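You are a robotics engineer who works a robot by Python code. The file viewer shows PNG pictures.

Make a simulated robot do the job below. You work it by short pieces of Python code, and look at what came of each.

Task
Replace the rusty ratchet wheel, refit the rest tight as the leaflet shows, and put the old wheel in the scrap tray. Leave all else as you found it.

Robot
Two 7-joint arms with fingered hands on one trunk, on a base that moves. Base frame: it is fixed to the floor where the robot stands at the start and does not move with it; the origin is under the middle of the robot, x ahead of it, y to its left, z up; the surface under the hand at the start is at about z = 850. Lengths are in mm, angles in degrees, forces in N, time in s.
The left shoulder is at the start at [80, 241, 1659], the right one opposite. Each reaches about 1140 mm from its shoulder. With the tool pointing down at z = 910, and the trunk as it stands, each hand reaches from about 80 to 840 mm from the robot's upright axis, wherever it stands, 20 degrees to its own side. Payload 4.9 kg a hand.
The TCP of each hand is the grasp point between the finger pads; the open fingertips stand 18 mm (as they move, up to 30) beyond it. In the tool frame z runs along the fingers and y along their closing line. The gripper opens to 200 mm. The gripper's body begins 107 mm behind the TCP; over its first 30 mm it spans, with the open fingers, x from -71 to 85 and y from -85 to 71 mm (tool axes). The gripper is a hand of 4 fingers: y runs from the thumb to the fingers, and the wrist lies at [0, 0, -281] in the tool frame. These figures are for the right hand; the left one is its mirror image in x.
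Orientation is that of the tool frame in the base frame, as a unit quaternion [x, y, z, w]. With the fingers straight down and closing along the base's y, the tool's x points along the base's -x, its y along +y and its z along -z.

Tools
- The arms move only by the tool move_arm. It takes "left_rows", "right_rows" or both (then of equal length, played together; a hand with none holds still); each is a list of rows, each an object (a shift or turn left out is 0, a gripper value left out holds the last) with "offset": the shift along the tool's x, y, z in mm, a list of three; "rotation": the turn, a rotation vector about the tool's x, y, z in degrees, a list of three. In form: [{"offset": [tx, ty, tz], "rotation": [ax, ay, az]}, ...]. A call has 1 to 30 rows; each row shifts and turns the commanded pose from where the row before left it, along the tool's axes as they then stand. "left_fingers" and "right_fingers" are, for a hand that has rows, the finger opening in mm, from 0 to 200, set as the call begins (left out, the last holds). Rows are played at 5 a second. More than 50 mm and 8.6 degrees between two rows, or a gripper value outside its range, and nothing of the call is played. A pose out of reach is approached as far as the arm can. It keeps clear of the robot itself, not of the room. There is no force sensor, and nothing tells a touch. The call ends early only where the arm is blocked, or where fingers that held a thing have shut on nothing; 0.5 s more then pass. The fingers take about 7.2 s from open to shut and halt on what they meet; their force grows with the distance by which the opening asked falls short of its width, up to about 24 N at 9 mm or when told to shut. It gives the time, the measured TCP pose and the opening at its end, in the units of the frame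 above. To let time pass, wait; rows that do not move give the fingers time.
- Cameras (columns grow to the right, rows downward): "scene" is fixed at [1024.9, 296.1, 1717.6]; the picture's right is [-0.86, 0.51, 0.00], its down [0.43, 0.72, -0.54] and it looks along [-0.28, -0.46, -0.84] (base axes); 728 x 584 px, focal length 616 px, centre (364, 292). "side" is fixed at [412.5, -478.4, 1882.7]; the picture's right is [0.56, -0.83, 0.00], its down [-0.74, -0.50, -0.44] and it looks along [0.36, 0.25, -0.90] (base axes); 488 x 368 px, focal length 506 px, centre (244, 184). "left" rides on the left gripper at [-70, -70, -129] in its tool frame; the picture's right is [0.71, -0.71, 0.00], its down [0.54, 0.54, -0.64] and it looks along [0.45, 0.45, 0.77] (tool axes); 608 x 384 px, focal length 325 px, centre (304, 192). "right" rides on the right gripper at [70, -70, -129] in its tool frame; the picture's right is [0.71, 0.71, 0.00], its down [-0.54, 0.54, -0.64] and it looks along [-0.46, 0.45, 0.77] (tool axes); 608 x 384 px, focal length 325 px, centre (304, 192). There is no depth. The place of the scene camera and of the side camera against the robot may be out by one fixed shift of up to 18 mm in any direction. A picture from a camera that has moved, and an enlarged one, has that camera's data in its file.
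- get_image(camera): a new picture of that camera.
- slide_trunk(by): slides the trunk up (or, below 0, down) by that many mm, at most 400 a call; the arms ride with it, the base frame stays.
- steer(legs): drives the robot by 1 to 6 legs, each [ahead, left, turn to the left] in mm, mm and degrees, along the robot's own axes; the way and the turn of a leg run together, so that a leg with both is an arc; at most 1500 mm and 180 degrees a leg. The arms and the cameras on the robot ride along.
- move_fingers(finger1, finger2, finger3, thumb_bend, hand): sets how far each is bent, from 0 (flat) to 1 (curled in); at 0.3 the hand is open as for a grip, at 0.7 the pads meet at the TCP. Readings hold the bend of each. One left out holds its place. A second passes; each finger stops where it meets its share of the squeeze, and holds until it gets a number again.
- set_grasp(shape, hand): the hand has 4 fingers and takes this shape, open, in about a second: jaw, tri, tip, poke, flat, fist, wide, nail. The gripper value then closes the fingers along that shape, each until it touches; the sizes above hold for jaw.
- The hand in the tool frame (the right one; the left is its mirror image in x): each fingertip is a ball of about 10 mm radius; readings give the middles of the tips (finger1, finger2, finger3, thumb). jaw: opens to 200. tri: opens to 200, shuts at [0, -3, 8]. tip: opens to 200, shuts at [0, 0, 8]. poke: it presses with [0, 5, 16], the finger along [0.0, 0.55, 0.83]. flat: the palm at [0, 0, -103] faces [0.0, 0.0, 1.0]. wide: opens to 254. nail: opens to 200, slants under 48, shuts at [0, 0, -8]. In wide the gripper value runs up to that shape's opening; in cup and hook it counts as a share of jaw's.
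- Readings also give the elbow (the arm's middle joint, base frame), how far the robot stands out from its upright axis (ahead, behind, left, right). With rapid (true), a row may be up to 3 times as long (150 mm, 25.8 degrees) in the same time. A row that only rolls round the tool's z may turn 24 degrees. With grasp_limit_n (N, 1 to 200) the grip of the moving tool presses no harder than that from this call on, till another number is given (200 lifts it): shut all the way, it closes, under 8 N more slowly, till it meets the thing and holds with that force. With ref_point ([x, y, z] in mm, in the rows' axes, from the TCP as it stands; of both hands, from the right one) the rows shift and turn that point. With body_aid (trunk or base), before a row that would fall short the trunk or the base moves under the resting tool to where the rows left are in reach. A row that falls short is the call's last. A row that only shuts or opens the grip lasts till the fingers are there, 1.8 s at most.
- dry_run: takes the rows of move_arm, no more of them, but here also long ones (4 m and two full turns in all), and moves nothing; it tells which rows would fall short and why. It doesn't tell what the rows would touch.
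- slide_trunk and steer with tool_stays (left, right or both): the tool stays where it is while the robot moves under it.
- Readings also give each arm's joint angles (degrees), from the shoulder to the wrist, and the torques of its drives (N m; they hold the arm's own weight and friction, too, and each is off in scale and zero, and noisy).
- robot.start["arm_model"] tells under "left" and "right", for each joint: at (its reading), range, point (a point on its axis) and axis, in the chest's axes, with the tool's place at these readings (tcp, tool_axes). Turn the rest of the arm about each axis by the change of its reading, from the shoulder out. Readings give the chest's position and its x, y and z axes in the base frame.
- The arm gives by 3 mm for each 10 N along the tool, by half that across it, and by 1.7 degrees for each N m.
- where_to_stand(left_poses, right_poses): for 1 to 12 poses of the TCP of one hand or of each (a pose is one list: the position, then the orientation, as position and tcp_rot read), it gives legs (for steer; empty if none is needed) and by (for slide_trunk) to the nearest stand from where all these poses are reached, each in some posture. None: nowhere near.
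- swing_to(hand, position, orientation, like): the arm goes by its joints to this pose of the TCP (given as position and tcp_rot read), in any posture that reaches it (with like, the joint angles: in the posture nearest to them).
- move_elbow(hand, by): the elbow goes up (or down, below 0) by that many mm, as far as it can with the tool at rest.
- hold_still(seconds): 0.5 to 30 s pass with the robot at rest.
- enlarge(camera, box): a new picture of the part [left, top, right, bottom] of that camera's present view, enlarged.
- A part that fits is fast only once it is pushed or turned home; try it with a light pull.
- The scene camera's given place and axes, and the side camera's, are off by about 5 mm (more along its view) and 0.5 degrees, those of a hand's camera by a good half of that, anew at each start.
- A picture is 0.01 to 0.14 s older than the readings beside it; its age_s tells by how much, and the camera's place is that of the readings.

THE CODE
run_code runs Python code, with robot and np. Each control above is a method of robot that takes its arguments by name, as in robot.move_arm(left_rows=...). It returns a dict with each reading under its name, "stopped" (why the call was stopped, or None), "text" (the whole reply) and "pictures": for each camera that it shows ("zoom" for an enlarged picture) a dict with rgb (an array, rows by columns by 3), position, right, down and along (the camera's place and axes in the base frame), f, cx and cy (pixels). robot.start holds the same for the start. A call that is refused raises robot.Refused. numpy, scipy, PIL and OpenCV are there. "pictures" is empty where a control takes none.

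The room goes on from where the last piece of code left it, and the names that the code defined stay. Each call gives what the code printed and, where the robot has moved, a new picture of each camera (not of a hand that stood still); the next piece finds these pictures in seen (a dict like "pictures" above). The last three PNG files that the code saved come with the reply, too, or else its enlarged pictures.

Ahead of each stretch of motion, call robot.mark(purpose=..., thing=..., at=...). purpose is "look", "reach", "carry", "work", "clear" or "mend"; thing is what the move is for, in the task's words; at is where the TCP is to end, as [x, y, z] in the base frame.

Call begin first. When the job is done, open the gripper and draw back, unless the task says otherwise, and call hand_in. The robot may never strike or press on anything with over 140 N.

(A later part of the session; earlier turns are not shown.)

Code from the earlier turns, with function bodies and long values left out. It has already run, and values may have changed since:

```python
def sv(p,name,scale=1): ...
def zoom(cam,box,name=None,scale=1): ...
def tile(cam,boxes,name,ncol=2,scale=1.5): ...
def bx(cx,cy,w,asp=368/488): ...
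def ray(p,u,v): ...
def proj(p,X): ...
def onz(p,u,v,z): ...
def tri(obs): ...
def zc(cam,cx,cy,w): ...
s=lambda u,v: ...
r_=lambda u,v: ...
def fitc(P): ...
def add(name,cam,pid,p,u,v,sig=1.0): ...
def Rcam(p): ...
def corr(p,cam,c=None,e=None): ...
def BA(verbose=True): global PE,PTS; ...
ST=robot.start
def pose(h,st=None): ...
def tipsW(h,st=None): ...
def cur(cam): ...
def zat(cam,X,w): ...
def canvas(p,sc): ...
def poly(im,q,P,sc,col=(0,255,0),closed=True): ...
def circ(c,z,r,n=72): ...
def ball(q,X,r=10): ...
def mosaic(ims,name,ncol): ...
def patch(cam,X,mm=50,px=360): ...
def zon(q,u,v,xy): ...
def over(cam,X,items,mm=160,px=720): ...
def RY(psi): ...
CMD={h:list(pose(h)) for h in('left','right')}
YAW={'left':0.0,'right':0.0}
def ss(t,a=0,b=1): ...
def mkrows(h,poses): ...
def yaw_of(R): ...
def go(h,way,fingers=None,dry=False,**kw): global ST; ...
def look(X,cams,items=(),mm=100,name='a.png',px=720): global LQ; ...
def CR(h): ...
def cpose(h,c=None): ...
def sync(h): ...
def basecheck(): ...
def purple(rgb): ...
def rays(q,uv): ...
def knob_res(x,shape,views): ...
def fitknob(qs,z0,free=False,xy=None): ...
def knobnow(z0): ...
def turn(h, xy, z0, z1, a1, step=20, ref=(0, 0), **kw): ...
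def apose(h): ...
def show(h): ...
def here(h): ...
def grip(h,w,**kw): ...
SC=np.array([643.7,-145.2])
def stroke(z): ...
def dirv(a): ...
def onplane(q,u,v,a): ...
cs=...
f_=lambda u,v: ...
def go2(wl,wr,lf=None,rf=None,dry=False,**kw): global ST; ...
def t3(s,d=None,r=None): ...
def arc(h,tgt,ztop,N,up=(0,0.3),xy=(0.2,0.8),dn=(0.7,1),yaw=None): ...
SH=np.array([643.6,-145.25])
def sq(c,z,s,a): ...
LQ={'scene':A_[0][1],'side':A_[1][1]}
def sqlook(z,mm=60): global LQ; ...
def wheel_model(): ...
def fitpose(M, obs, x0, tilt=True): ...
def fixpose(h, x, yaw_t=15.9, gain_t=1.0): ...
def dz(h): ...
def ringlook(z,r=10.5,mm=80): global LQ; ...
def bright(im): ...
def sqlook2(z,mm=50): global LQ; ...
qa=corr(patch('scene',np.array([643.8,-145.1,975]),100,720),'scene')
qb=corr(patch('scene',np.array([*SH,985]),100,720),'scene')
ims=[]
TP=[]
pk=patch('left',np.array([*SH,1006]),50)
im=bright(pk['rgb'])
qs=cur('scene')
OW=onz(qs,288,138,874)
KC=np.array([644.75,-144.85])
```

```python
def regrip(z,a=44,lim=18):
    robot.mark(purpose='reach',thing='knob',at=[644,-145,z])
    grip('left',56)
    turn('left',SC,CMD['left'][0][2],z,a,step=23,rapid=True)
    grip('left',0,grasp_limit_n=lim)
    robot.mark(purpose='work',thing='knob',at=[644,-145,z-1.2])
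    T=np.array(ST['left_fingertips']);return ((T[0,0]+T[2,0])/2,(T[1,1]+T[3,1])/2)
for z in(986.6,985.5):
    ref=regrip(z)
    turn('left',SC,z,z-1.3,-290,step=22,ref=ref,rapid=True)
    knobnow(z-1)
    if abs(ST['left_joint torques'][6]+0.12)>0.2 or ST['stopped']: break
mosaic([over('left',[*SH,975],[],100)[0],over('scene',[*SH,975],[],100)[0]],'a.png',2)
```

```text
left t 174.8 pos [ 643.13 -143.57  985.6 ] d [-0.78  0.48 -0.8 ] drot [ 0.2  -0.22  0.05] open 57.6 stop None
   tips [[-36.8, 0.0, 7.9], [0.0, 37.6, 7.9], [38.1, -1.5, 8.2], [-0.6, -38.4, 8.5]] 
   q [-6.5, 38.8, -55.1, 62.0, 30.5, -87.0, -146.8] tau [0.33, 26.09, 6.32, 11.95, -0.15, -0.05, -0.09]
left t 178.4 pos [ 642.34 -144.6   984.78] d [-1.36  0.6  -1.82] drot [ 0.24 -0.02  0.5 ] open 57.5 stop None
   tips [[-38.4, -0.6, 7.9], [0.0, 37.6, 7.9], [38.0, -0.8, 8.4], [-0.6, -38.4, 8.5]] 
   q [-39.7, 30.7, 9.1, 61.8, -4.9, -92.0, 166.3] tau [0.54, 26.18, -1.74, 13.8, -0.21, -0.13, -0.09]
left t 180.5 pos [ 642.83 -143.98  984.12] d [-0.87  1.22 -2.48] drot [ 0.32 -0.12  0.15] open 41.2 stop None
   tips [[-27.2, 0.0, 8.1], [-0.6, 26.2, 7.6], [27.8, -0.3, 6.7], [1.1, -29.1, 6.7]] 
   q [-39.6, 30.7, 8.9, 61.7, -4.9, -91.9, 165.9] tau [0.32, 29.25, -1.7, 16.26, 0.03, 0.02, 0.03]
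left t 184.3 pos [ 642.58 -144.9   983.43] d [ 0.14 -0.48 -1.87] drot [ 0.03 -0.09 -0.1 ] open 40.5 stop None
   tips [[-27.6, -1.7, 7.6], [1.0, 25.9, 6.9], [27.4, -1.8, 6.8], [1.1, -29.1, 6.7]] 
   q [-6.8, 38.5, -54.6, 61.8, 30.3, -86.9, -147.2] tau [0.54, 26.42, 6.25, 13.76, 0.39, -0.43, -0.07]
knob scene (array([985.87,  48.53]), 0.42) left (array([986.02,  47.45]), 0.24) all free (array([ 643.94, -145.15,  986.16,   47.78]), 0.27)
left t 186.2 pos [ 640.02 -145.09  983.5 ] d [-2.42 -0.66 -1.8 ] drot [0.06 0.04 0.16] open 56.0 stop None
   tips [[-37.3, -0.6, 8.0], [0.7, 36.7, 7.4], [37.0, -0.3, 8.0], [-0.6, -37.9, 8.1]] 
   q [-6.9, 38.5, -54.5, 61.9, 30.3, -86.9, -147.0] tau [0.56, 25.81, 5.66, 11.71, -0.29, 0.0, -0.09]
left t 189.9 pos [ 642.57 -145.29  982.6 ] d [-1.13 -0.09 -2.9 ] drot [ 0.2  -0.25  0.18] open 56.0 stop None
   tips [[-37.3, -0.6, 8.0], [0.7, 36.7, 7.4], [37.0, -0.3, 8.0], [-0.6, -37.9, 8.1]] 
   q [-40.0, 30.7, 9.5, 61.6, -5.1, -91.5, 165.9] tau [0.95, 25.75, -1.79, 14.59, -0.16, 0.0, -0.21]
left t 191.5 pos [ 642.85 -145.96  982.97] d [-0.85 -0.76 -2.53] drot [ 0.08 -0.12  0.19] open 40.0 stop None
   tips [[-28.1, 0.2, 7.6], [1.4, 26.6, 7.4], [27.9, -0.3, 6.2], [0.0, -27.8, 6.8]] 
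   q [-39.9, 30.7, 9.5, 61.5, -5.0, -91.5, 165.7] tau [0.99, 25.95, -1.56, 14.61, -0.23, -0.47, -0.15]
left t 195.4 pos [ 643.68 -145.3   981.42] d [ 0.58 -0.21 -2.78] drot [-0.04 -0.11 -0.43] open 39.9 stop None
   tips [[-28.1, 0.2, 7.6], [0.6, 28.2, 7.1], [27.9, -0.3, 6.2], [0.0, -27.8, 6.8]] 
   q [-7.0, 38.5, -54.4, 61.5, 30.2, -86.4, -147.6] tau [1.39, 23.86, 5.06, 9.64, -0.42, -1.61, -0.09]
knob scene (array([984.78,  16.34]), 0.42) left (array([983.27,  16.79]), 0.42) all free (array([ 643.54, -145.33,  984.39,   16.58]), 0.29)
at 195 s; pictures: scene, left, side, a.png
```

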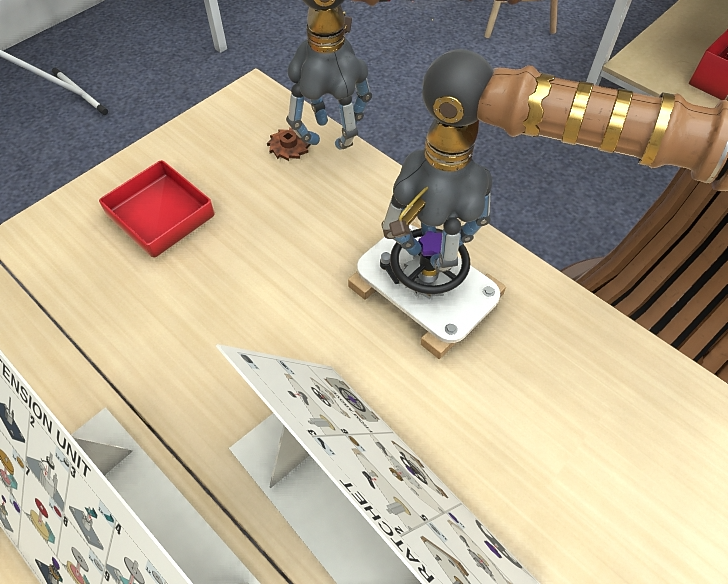

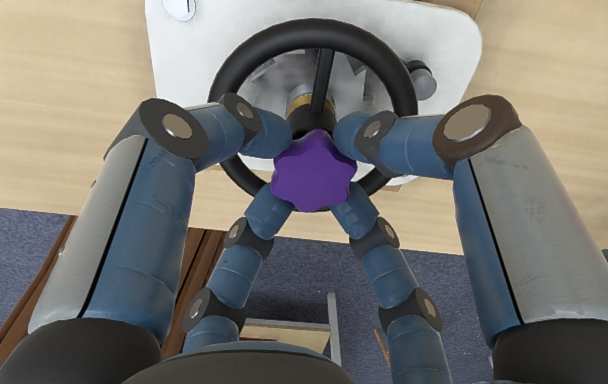

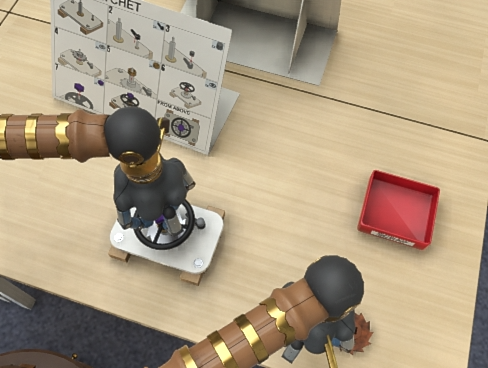

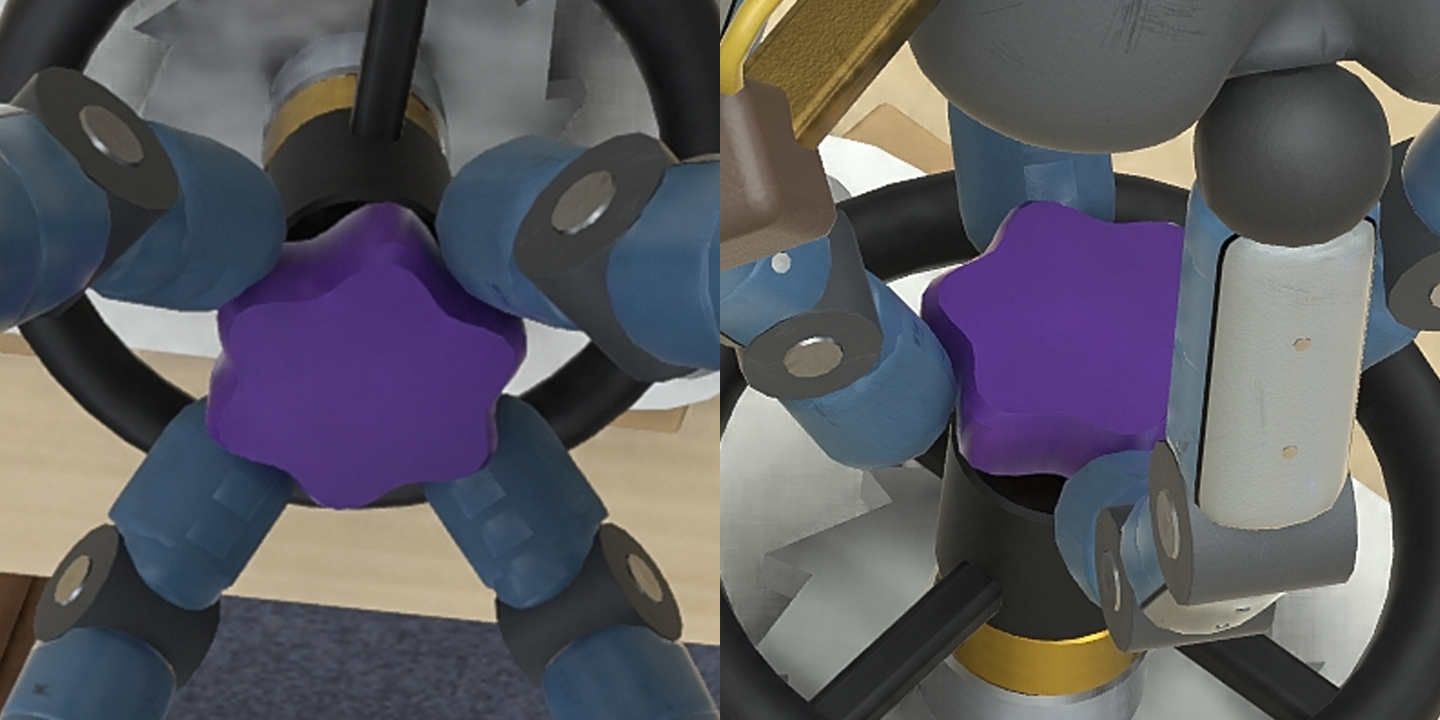

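```python
CMD['left'][0]=CMD['left'][0]+np.array([-0.3,0,-2.3])
ref=regrip(984.3)
turn('left',SC,984.3,983.2,-270,step=20,ref=ref,rapid=True)
knobnow(984)
mosaic([over('left',[*SH,975],[],100)[0],over('scene',[*SH,975],[],100)[0]],'a.png',2)
```

```text
left t 196.7 pos [ 642.68 -144.44  981.94] d [-0.12  0.64  0.04] drot [ 0.06 -0.13 -0.03] open 55.9 stop None
   tips [[-38.0, 0.0, 7.9], [0.6, 37.4, 8.2], [37.9, 0.1, 7.8], [0.0, -37.7, 7.3]] 
   q [-7.1, 38.5, -54.3, 61.4, 30.2, -86.6, -147.3] tau [0.21, 26.18, 6.15, 11.62, -0.15, 0.01, -0.06]
left t 200.2 pos [ 643.05 -144.45  984.1 ] d [-0.65  0.75 -0.2 ] drot [ 0.3  -0.15  0.39] open 56.1 stop None
   tips [[-38.0, 0.0, 7.9], [0.5, 38.0, 7.8], [37.9, 0.1, 7.8], [0.0, -37.7, 7.3]] 
   q [-40.1, 30.8, 9.8, 61.5, -5.3, -91.8, 165.9] tau [0.94, 25.77, -1.98, 14.23, -0.14, -0.09, -0.13]
left t 201.7 pos [ 643.42 -145.65  984.33] d [-0.28 -0.45  0.03] drot [ 0.26 -0.13  0.04] open 36.7 stop None
   tips [[-28.3, 0.7, 7.8], [1.2, 28.5, 6.3], [28.1, 0.1, 8.0], [-0.4, -28.0, 7.8]] 
   q [-40.1, 30.8, 9.7, 61.5, -5.2, -91.7, 165.5] tau [0.63, 25.54, -1.77, 14.36, -0.43, -0.56, -0.09]
left t 205.6 pos [ 643.38 -145.73  983.  ] d [-0.57 -0.43 -0.2 ] drot [ 0.05 -0.08 -0.29] open 36.8 stop None
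   tips [[-27.7, 0.4, 7.5], [1.2, 28.5, 6.3], [27.7, 1.1, 8.1], [-0.4, -28.0, 7.8]] 
   q [-8.5, 37.4, -50.4, 61.4, 27.7, -87.4, -129.1] tau [2.0, 25.77, 5.3, 11.28, -0.56, -0.86, -0.21]
knob scene (array([983.66,   4.55]), 0.27) left (array([984.25,   4.2 ]), 0.38) all free (array([ 643.68, -145.09,  984.19,    3.93]), 0.24)
at 206 s; pictures: scene, left, side, a.png
```

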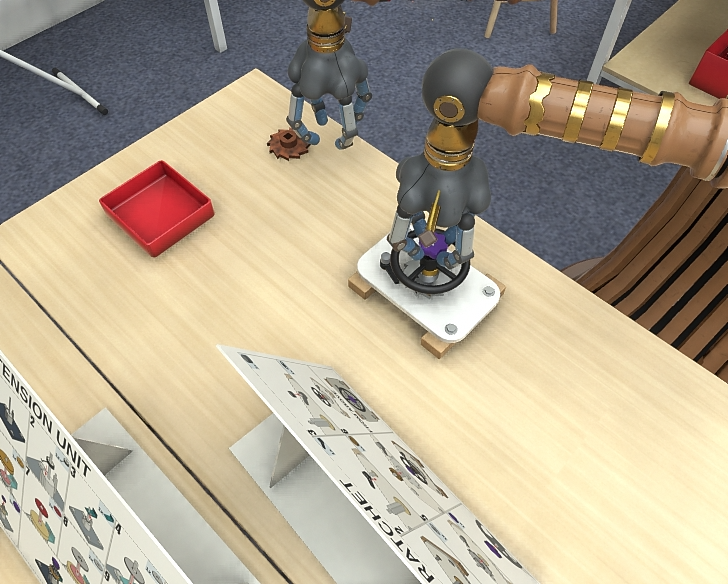

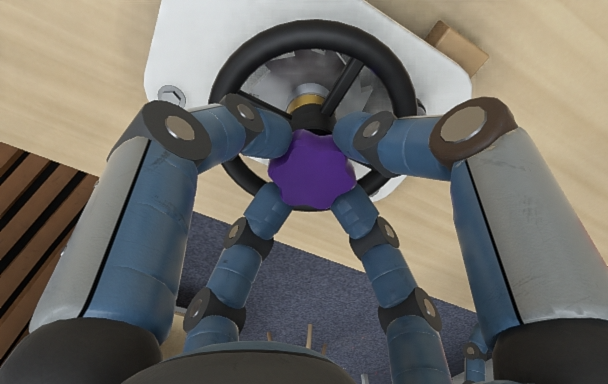

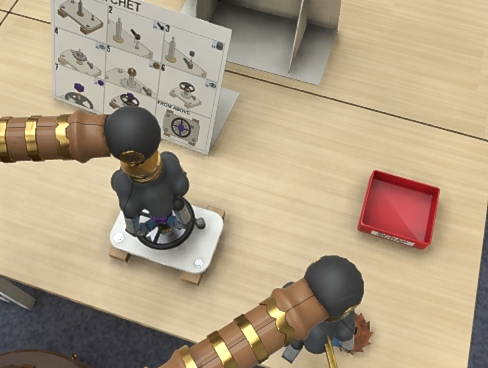

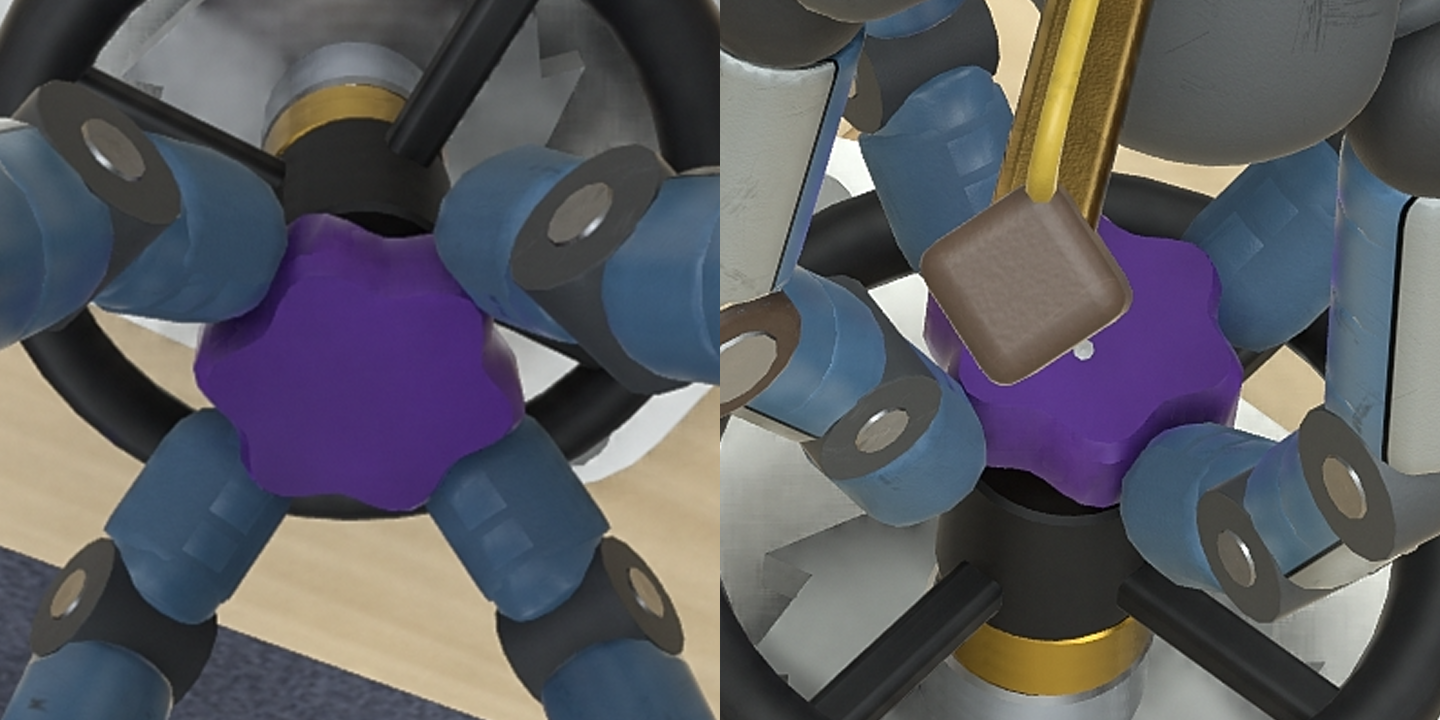

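```python
ref=regrip(983.6,a=-70,lim=200)
def kn():
    q=corr(patch('left',np.array([*SH,976]),80,560),'left');x,f=fitknob([q],983,True)
    q2=corr(patch('scene',np.array([*SH,976]),80,560),'scene');y,g=fitknob([q2],983)
    print('   >> yaw',YAW['left'],'knob',round(x[3],1),f,'scene',y,g,'lag',round((x[3]-YAW['left'])%60,1),'tau7',ST['left_joint torques'][6])
kn()
turn('left',SC,983.6,983.3,-160,step=16,ref=ref,rapid=True);kn()
while ST['left_joint torques'][6]>-0.33 and YAW['left']>-265 and not ST['stopped']:
    turn('left',SC,983.3,983.3,YAW['left']-20,step=8,ref=ref);kn()
mosaic([over('left',[*SH,975],[],100)[0],over('scene',[*SH,975],[],100)[0]]+basecheck(),'a.png',2)
```

```text
left t 206.9 pos [ 642.39 -144.81  983.61] d [-1.56  0.49  0.41] drot [ 0.03 -0.13  0.1 ] open 57.1 stop None
   tips [[-37.2, -0.1, 7.6], [0.6, 37.7, 8.5], [37.5, 0.5, 8.0], [-0.3, -38.4, 8.2]] 
   q [-8.6, 37.4, -50.3, 61.4, 27.7, -87.5, -128.7] tau [0.4, 26.06, 5.48, 12.38, -0.1, -0.02, -0.03]
left t 209.3 pos [ 643.08 -144.87  983.65] d [-0.62  0.33  0.05] drot [-0.12  0.19  0.43] open 57.3 stop None
   tips [[-37.2, -0.1, 7.6], [0.6, 37.7, 8.5], [37.5, 0.5, 8.0], [-0.3, -38.4, 8.2]] 
   q [-28.7, 31.0, -10.2, 61.1, 5.3, -91.5, 58.0] tau [0.37, 25.99, 0.38, 13.69, -0.03, -0.01, -0.17]
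left t 211.5 pos [ 643.97 -144.69  982.1 ] d [ 0.27  0.51 -1.5 ] drot [-0.07  0.06 -0.03] open 37.8 stop None
   tips [[-27.9, -0.1, 6.9], [-0.1, 26.6, 8.1], [26.2, 0.0, 7.1], [-0.2, -27.0, 7.8]] 
   q [-28.6, 30.8, -10.3, 61.2, 5.3, -91.4, 57.6] tau [-0.24, 28.06, 0.7, 16.02, 0.22, -0.58, -0.07]
   >> yaw -70.0 knob 4.9 0.53 scene [983.61   4.49] 0.42 lag 14.9 tau7 -0.07
left t 213.3 pos [ 644.8  -145.27  981.25] d [ 0.23 -0.18 -2.05] drot [-0.02 -0.05 -0.06] open 37.8 stop None
   tips [[-27.9, -0.1, 6.9], [-0.1, 26.6, 8.1], [26.2, 0.0, 7.1], [-0.2, -27.0, 7.8]] 
   q [-18.7, 32.7, -28.7, 61.3, 14.9, -90.4, -26.5] tau [1.8, 28.41, 3.17, 14.62, -0.55, -0.81, -0.18]
   >> yaw -160.0 knob 34.6 0.61 scene [983.28  34.59] 0.42 lag 14.6 tau7 -0.18
left t 214.4 pos [ 644.7  -144.86  981.24] d [ 0.15  0.54 -2.06] drot [-0.04 -0.13  0.13] open 37.8 stop None
   tips [[-27.9, -0.1, 6.9], [0.7, 26.9, 8.1], [27.1, 0.0, 7.2], [-0.2, -27.0, 7.8]] 
   q [-16.7, 33.2, -32.4, 61.6, 16.9, -90.0, -45.0] tau [1.45, 27.61, 3.25, 14.37, -0.62, -0.81, -0.3]
   >> yaw -180.0 knob 15.6 0.56 scene [983.28  15.98] 0.51 lag 15.6 tau7 -0.3
left t 215.5 pos [ 644.47 -145.64  982.4 ] d [ 0.04  0.04 -0.9 ] drot [-0.01  0.03  0.47] open 37.8 stop None
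   tips [[-26.7, 0.9, 7.5], [2.1, 27.4, 7.6], [27.4, -0.9, 7.5], [-0.2, -27.0, 7.8]] 
   q [-15.0, 34.1, -36.1, 61.3, 19.2, -89.7, -63.5] tau [1.27, 27.38, 3.88, 15.07, -0.4, -0.71, -0.46]
   >> yaw -200.0 knob 60.0 0.56 scene [983.12  59.4 ] 0.38 lag 20.0 tau7 -0.46
at 216 s; pictures: scene, left, side, a.png
```

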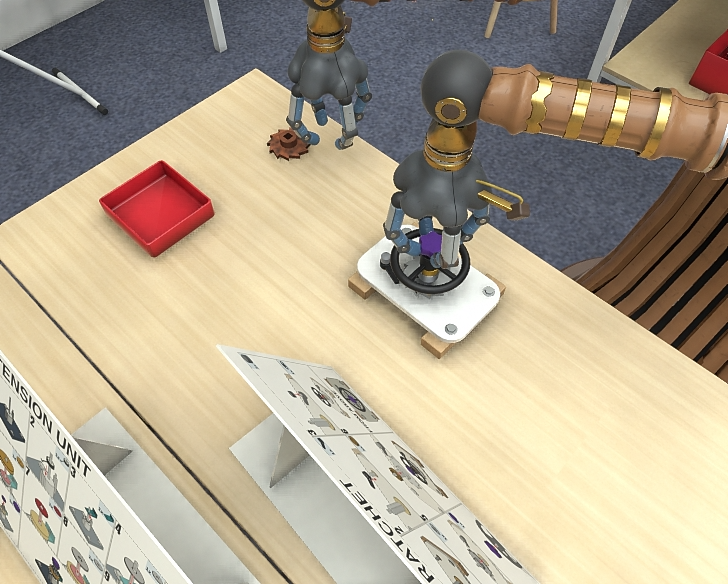

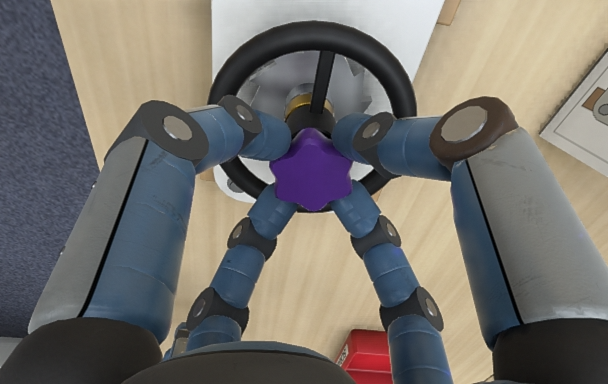

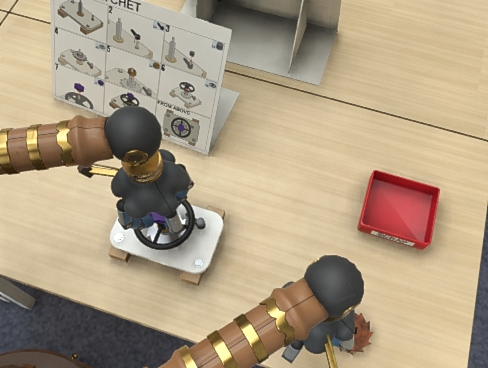

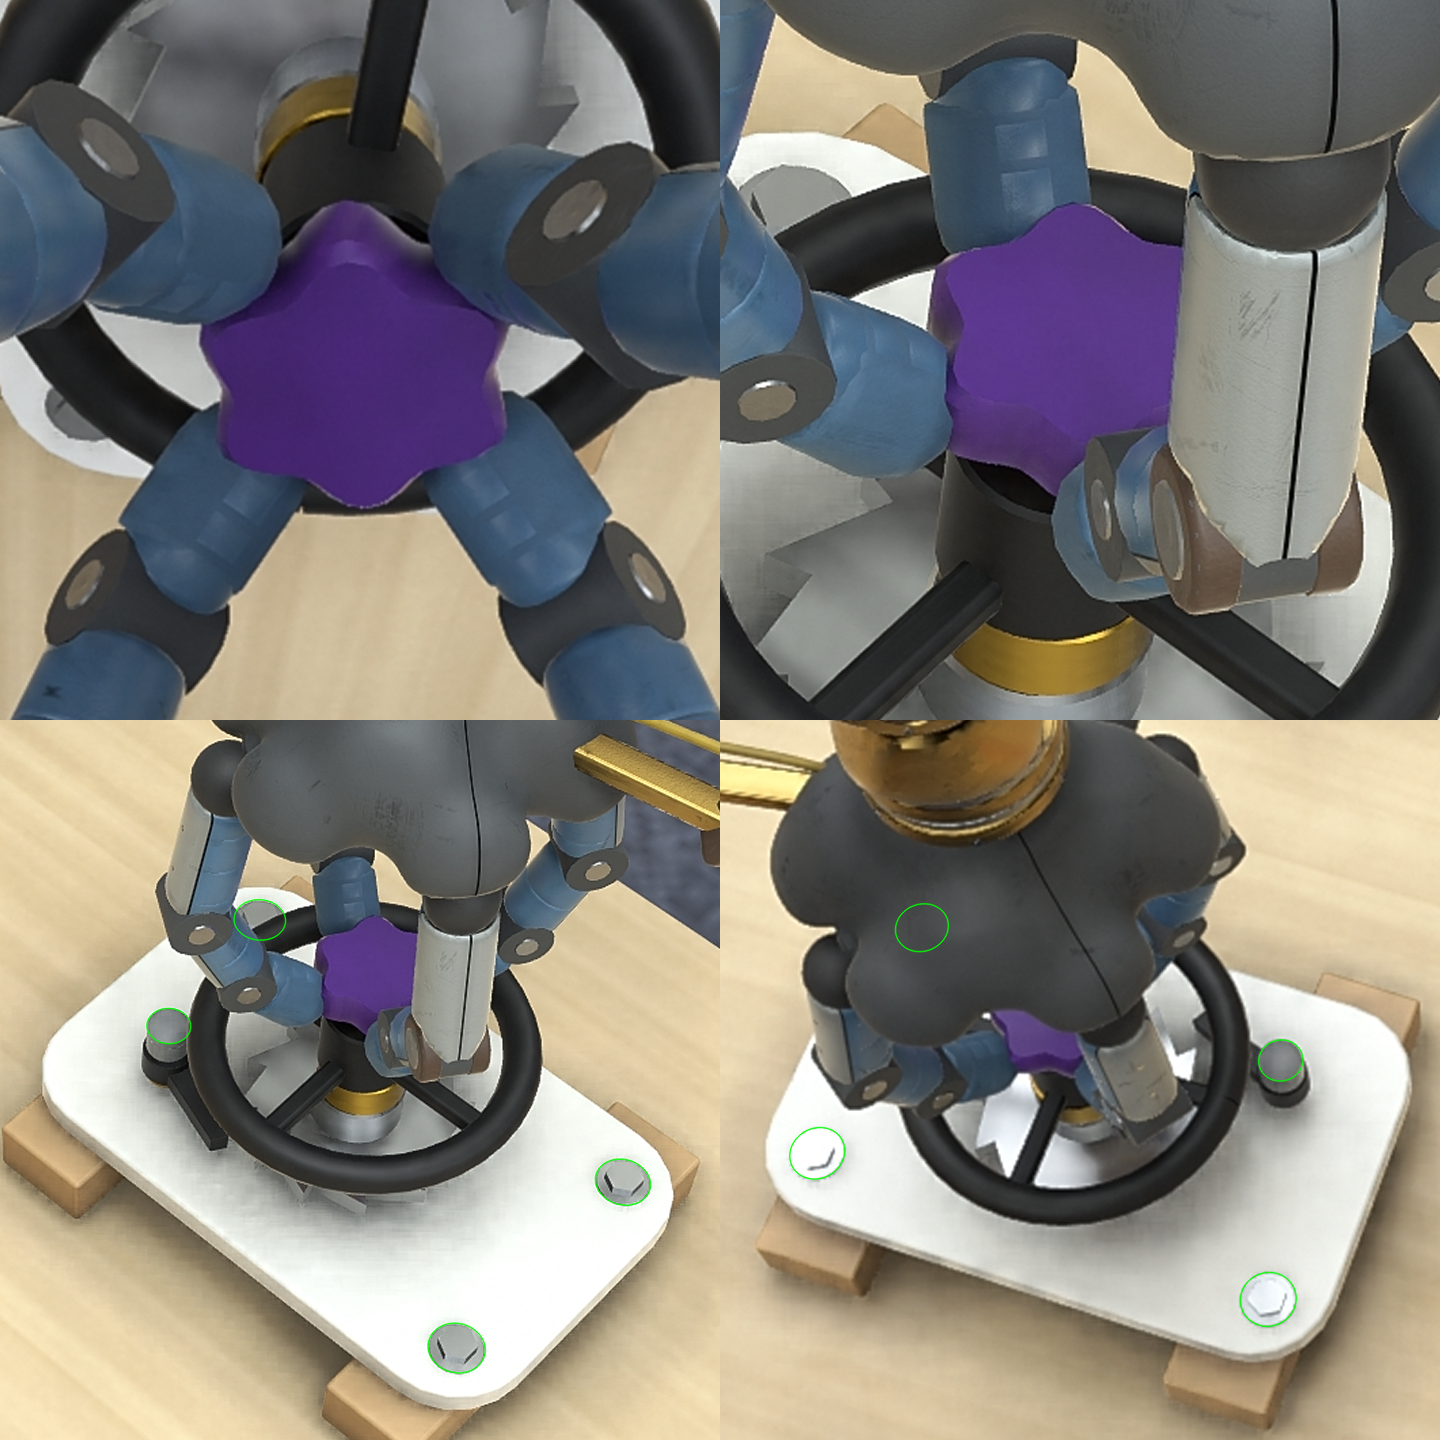

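```python
turn('left',SC,983.3,983.3,-215,step=5,ref=ref);kn()
mosaic([over('left',[*SH,975],[],100)[0],over('scene',[*SH,975],[],100)[0]]+basecheck(),'a.png',2)
```

```text
left t 216.9 pos [ 644.33 -145.23  983.09] d [ 0.05  0.62 -0.21] drot [0.01 0.12 1.65] open 37.7 stop None
   tips [[-26.8, 2.9, 7.2], [4.2, 26.4, 8.2], [26.9, -3.0, 8.1], [-0.2, -27.0, 7.8]] 
   q [-13.8, 34.7, -38.7, 61.1, 20.8, -89.3, -76.4] tau [0.73, 29.88, 4.61, 14.71, -1.02, 0.02, -1.17]
   >> yaw -215.0 knob 52.5 0.62 scene [983.09  52.13] 0.36 lag 27.5 tau7 -1.17
at 217 s; pictures: scene, left, side, a.png
```

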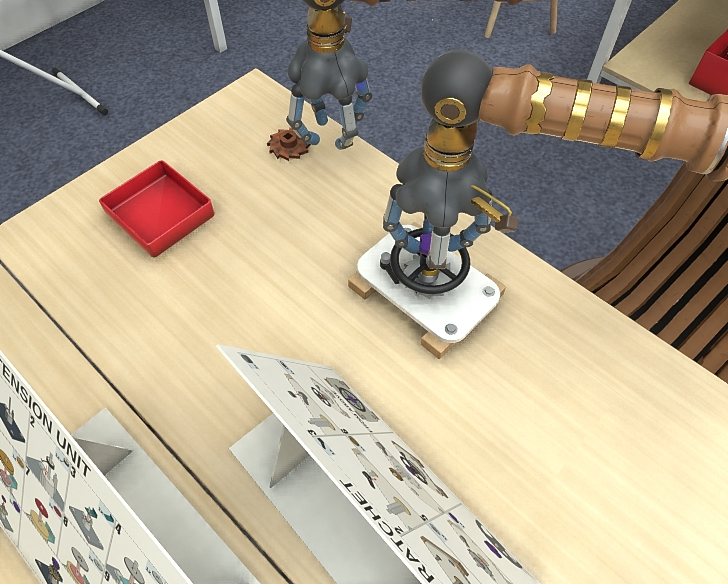

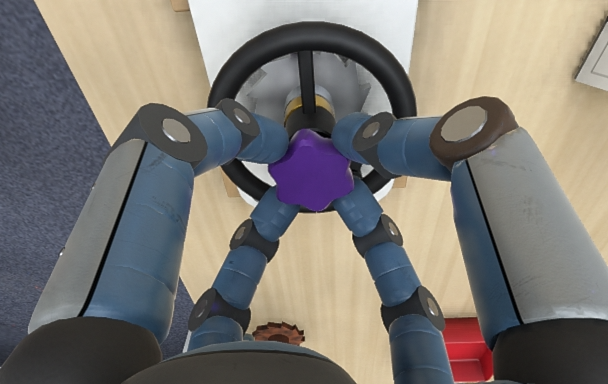

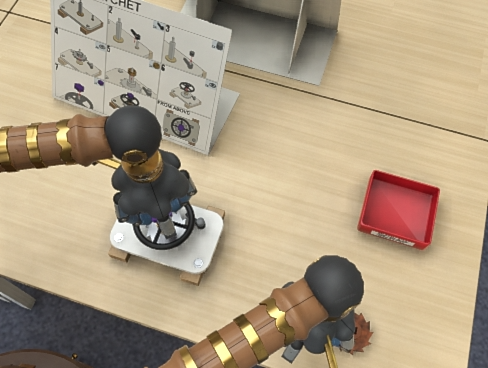

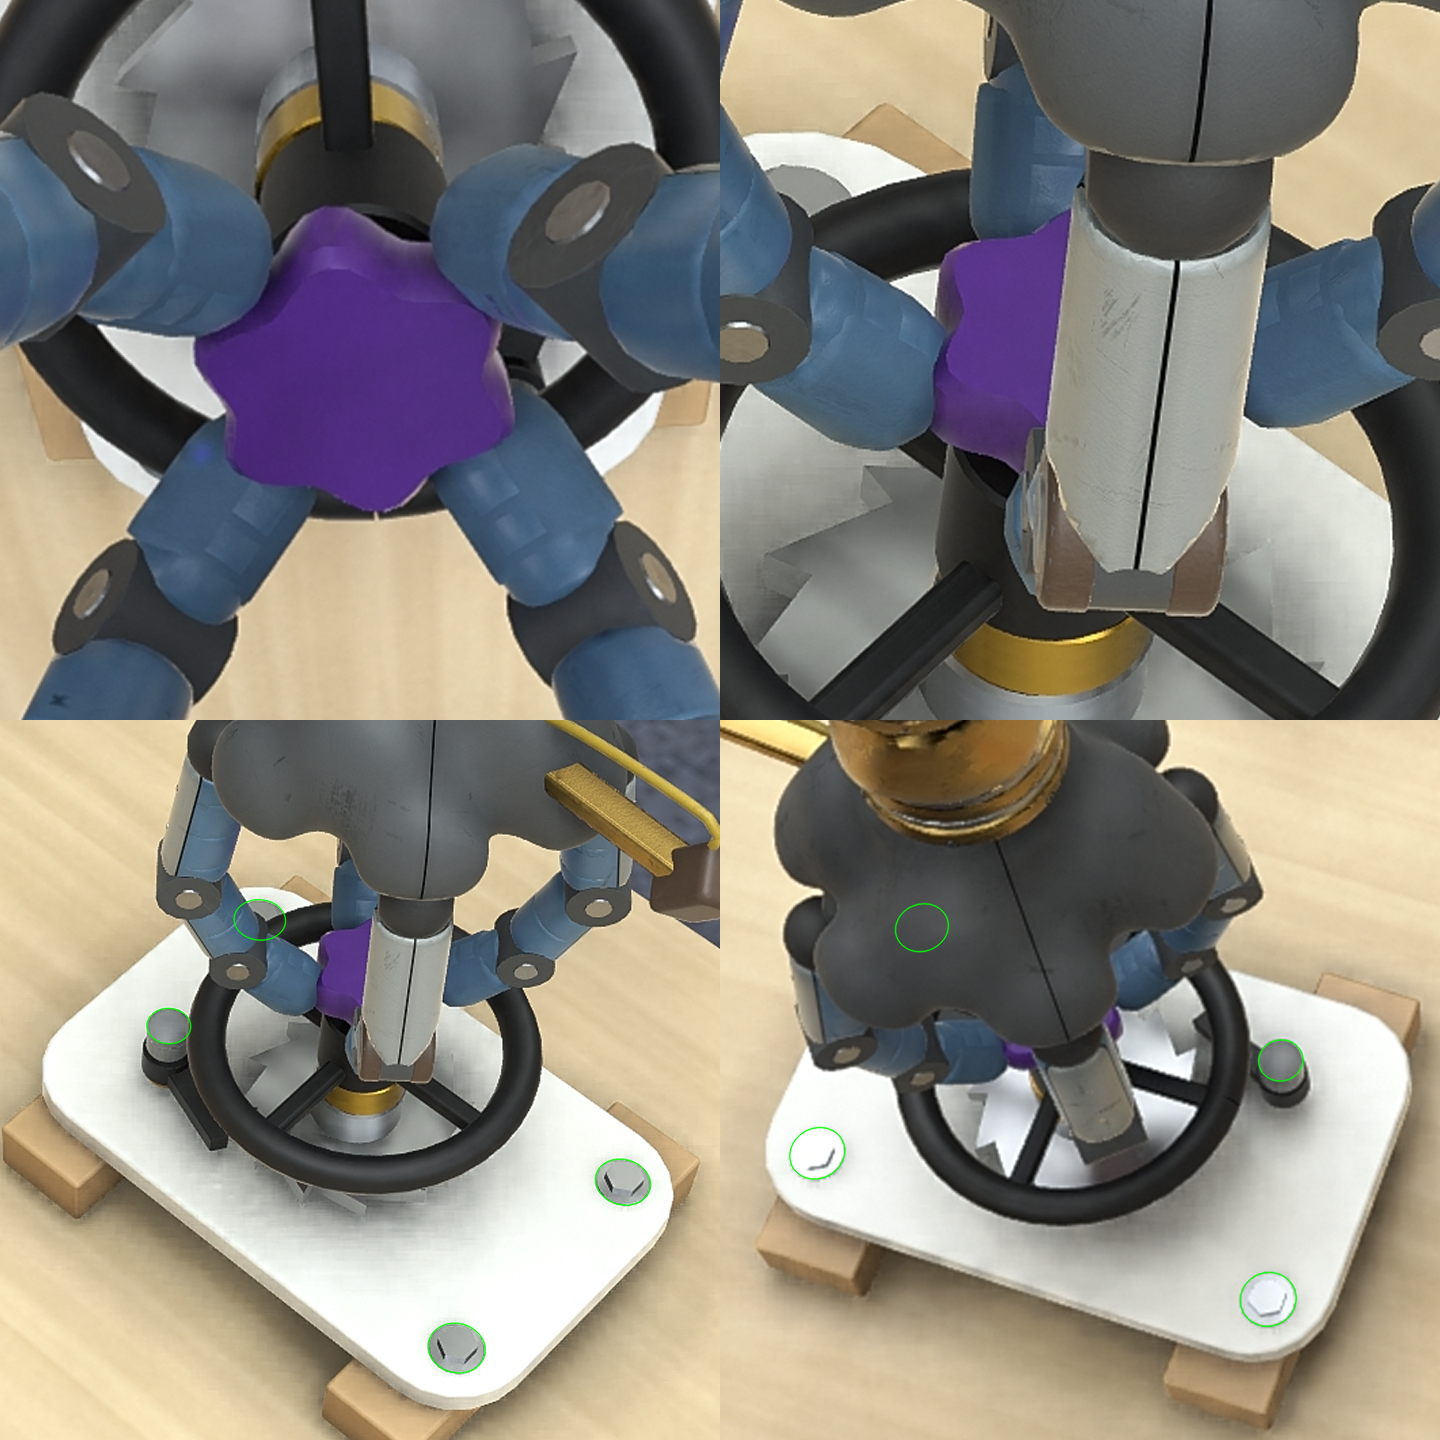

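```python
robot.mark(purpose='clear',thing='knob',at=[560,60,1060])
grip('left',60)
look([1015,-660,875],['scene','side'],[],240)
TQ=dict(LQ)
q=corr(patch('scene',OW,200,720),'scene');OW2=onz(q,360.5,347,873.3);print(OW2)
qr=cur('right');print(onz(qr,155,99,874))
for z in(885,940):
    print(robot.where_to_stand(right_poses=[[1015,-660,z,0,1,0,0]])['text'])
print(ST['text'])
sv(robot.get_image(camera='right')['pictures']['right'],'b.png',2)
```

```text
left t 218.8 pos [ 643.99 -145.92  982.72] d [-0.29 -0.07 -0.58] drot [0.07 0.13 0.16] open 60.2 stop None
   tips [[-40.8, 0.7, 8.1], [0.7, 38.7, 8.3], [38.6, 0.0, 8.3], [0.2, -40.5, 8.4]] 
   q [-13.7, 34.8, -39.0, 61.1, 21.0, -89.4, -77.8] tau [0.35, 26.01, 3.92, 13.16, -0.23, -0.07, -0.1]
[ 685.5 -570.   873.3]
[ 679.29 -568.39  874.  ]
legs: [[375.0, -150.0, 0.0]]
by: -200.0
legs: [[375.0, -225.0, 0.0]]
by: -100.0
clock: 218.8
left_position: [644.6, -146.0, 983.2]
left_tcp_rot: [0.954, -0.299, -0.001, -0.001]
left_opening: 60.2
left_shape: jaw
left_bend: [0.58, 0.58, 0.58, 0.58]
left_fingertips: [[-40.8, 0.7, 8.1], [0.7, 38.7, 8.3], [38.6, 0.0, 8.3], [0.2, -40.5, 8.4]]
left_joint angles: [-13.7, 34.8, -39.0, 61.1, 21.0, -89.4, -77.8]
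left_joint torques: [0.35, 26.01, 3.92, 13.16, -0.23, -0.07, -0.1]
left_elbow: [347.3, 150.6, 1309.2]
right_position: [630.9, -491.1, 930.4]
right_tcp_rot: [0.001, 1.0, 0.0, 0.0]
right_opening: 50.7
right_shape: jaw
right_bend: [0.6, 0.6, 0.6, 0.6]
right_fingertips: [[35.3, -0.3, 8.0], [-0.3, 34.8, 7.5], [-34.8, -0.8, 7.6], [0.1, -33.5, 7.5]]
right_joint angles: [24.9, 19.1, -0.7, 71.9, 0.3, -90.8, -114.2]
right_joint torques: [0.59, 25.42, -0.32, 12.44, -0.23, -0.07, 0.01]
right_elbow: [246.8, -320.6, 1252.0]
left joints allow a turn about the tool's z of: [110.0, -270.0]
trunk travel left (down, up): [-676.0, 164.0]
robot x, y, heading: [-0.7, 0.3, -0.2]
stands out: [724.0, 300.0, 332.0, 584.0]
chest position: [7.0, -3.1, 1657.5]
chest axes: [[1.0, 0.0, -0.0043], [0.0, 1.0, 0.0018], [0.0043, -0.0018, 1.0]]
at 219 s; pictures: scene, left, side, a.png, b.png
```

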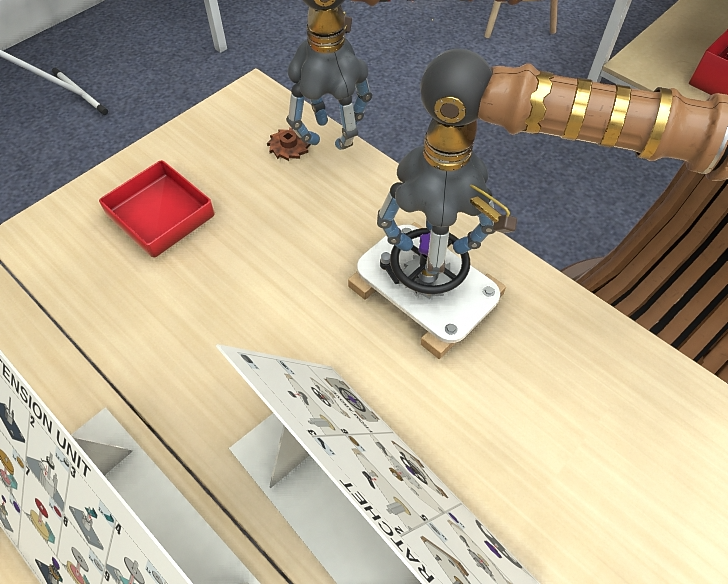

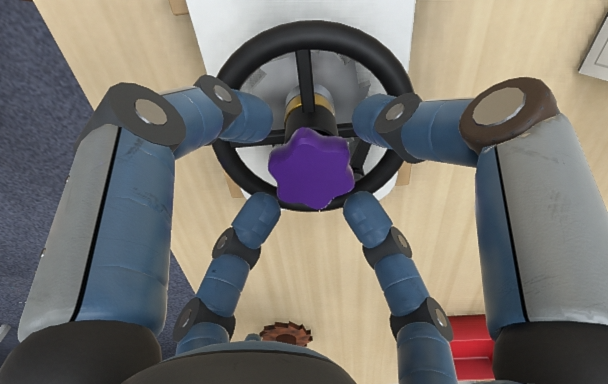

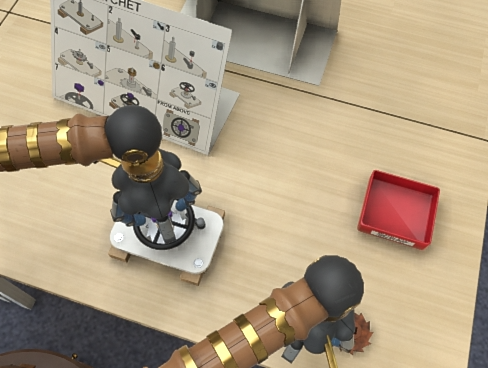

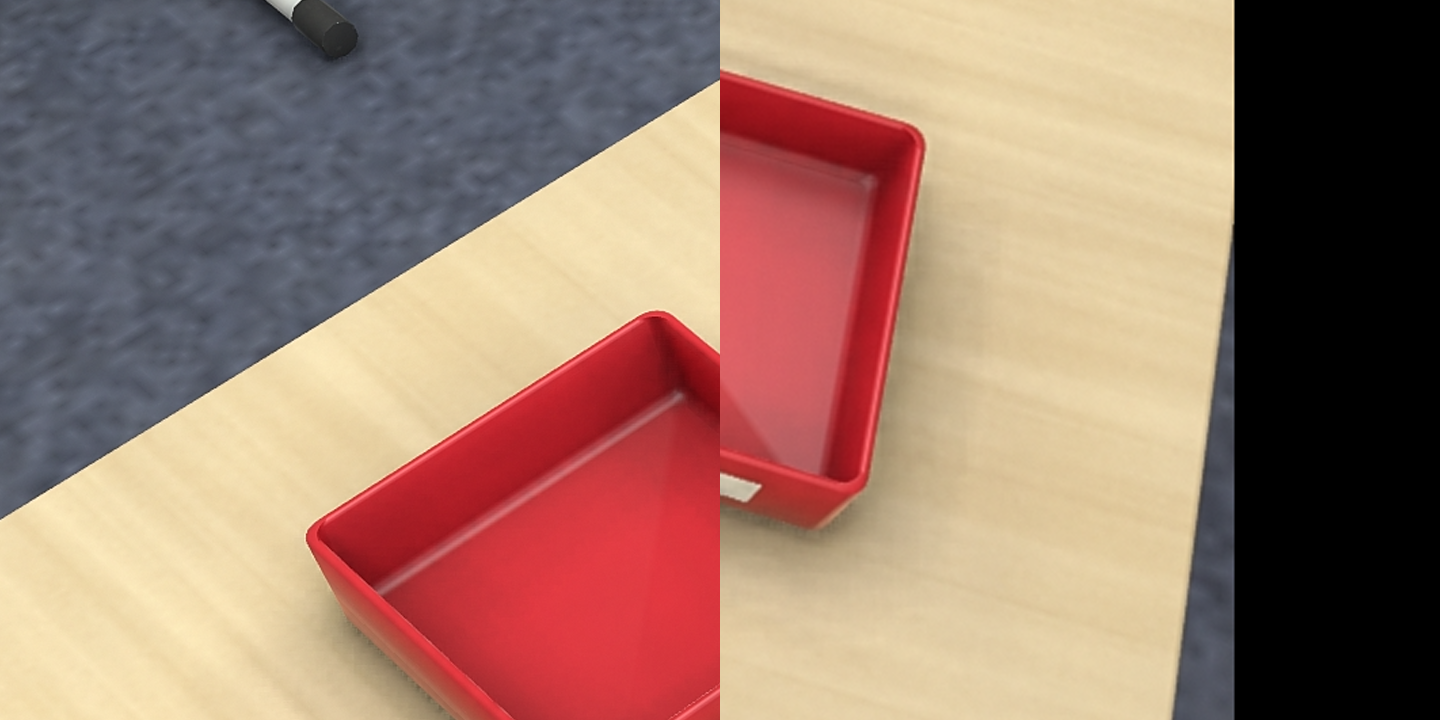

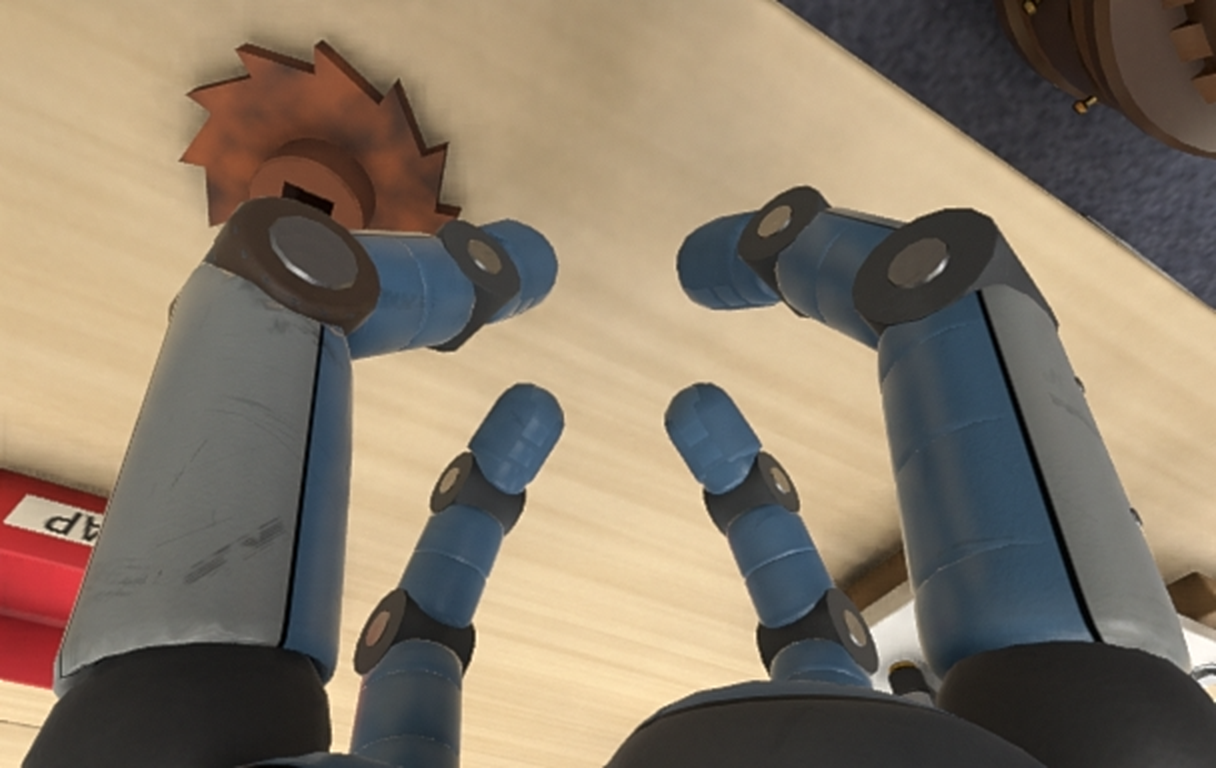

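```python
qd=cur('side');qs=cur('scene')
f_=lambda u,v:(400+(u-1098)*120/732,210+(v-276)*120/732)
cd=[f_(1283,483),f_(860,362),f_(938,33),f_(1338,142)]
o=[tri([(qs,*a),(qd,*b)]) for a,b in zip(cs,cd)];TR=np.array([x[0] for x in o]);print(TR,[x[1] for x in o],TR.mean(0));TC=TR.mean(0)
print(np.linalg.norm(TR-np.roll(TR,1,0),axis=1),np.degrees(np.arctan2(*(TR[3]-TR[0])[1::-1])))
print(robot.where_to_stand(right_poses=[[*TC[:2],882,0,1,0,0],[*TC[:2],950,0,1,0,0]])['text'])
print(robot.where_to_stand(right_poses=[[685,-569,878,0,1,0,0]])['text'])
print(robot.where_to_stand(right_poses=[[685,-569,878,0,1,0,0],[*TC[:2],882,0,1,0,0]])['text'])
go('right',[(685,-569,930,0),(685,-569,878,0)],dry=True)
# floor things near the robot's way
for nm,uv in(('leg',(221,50)),('bench leg',(581,115)),('stool',(488,37)),('stool2',(553,34)),('easel',(103,110))): print(nm,onz(qs,*uv,0))
sv(zc('scene',480,160,490),'a.png',2)
sv(zc('right',500,70,220),'b.png',2)
```

```text
[[ 924.45 -616.72  888.65]
 [ 882.84 -477.41  891.28]
 [1012.83 -439.6   890.3 ]
 [1053.49 -578.38  890.41]] [[1.26, 1.26], [0.7, 0.7], [0.43, 0.43], [0.62, 0.62]] [ 968.4  -528.03  890.16]
[134.62 145.41 135.38 144.62] 16.544295315439868
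legs: [[300.0, -75.0, 0.0]]
by: -200.0
legs: [[75.0, 0.0, 0.0]]
by: -200.0
legs: [[300.0, -75.0, 0.0]]
by: -200.0
every row is in reach
right fingertips at the last pose, as now bent (base frame): [[650.0, -568.0, 871.0], [685.0, -533.0, 871.0], [720.0, -568.0, 871.0], [685.0, -602.0, 871.0]]
leg [  349.  -2095.1     0. ]
bench leg [-748.48 -958.82    0.  ]
stool [ -733.19 -1568.66     0.  ]
stool2 [-1002.44 -1436.34     0.  ]
easel [  923.37 -1976.8      0.  ]
at 219 s; pictures: scene, side, a.png, b.png
```

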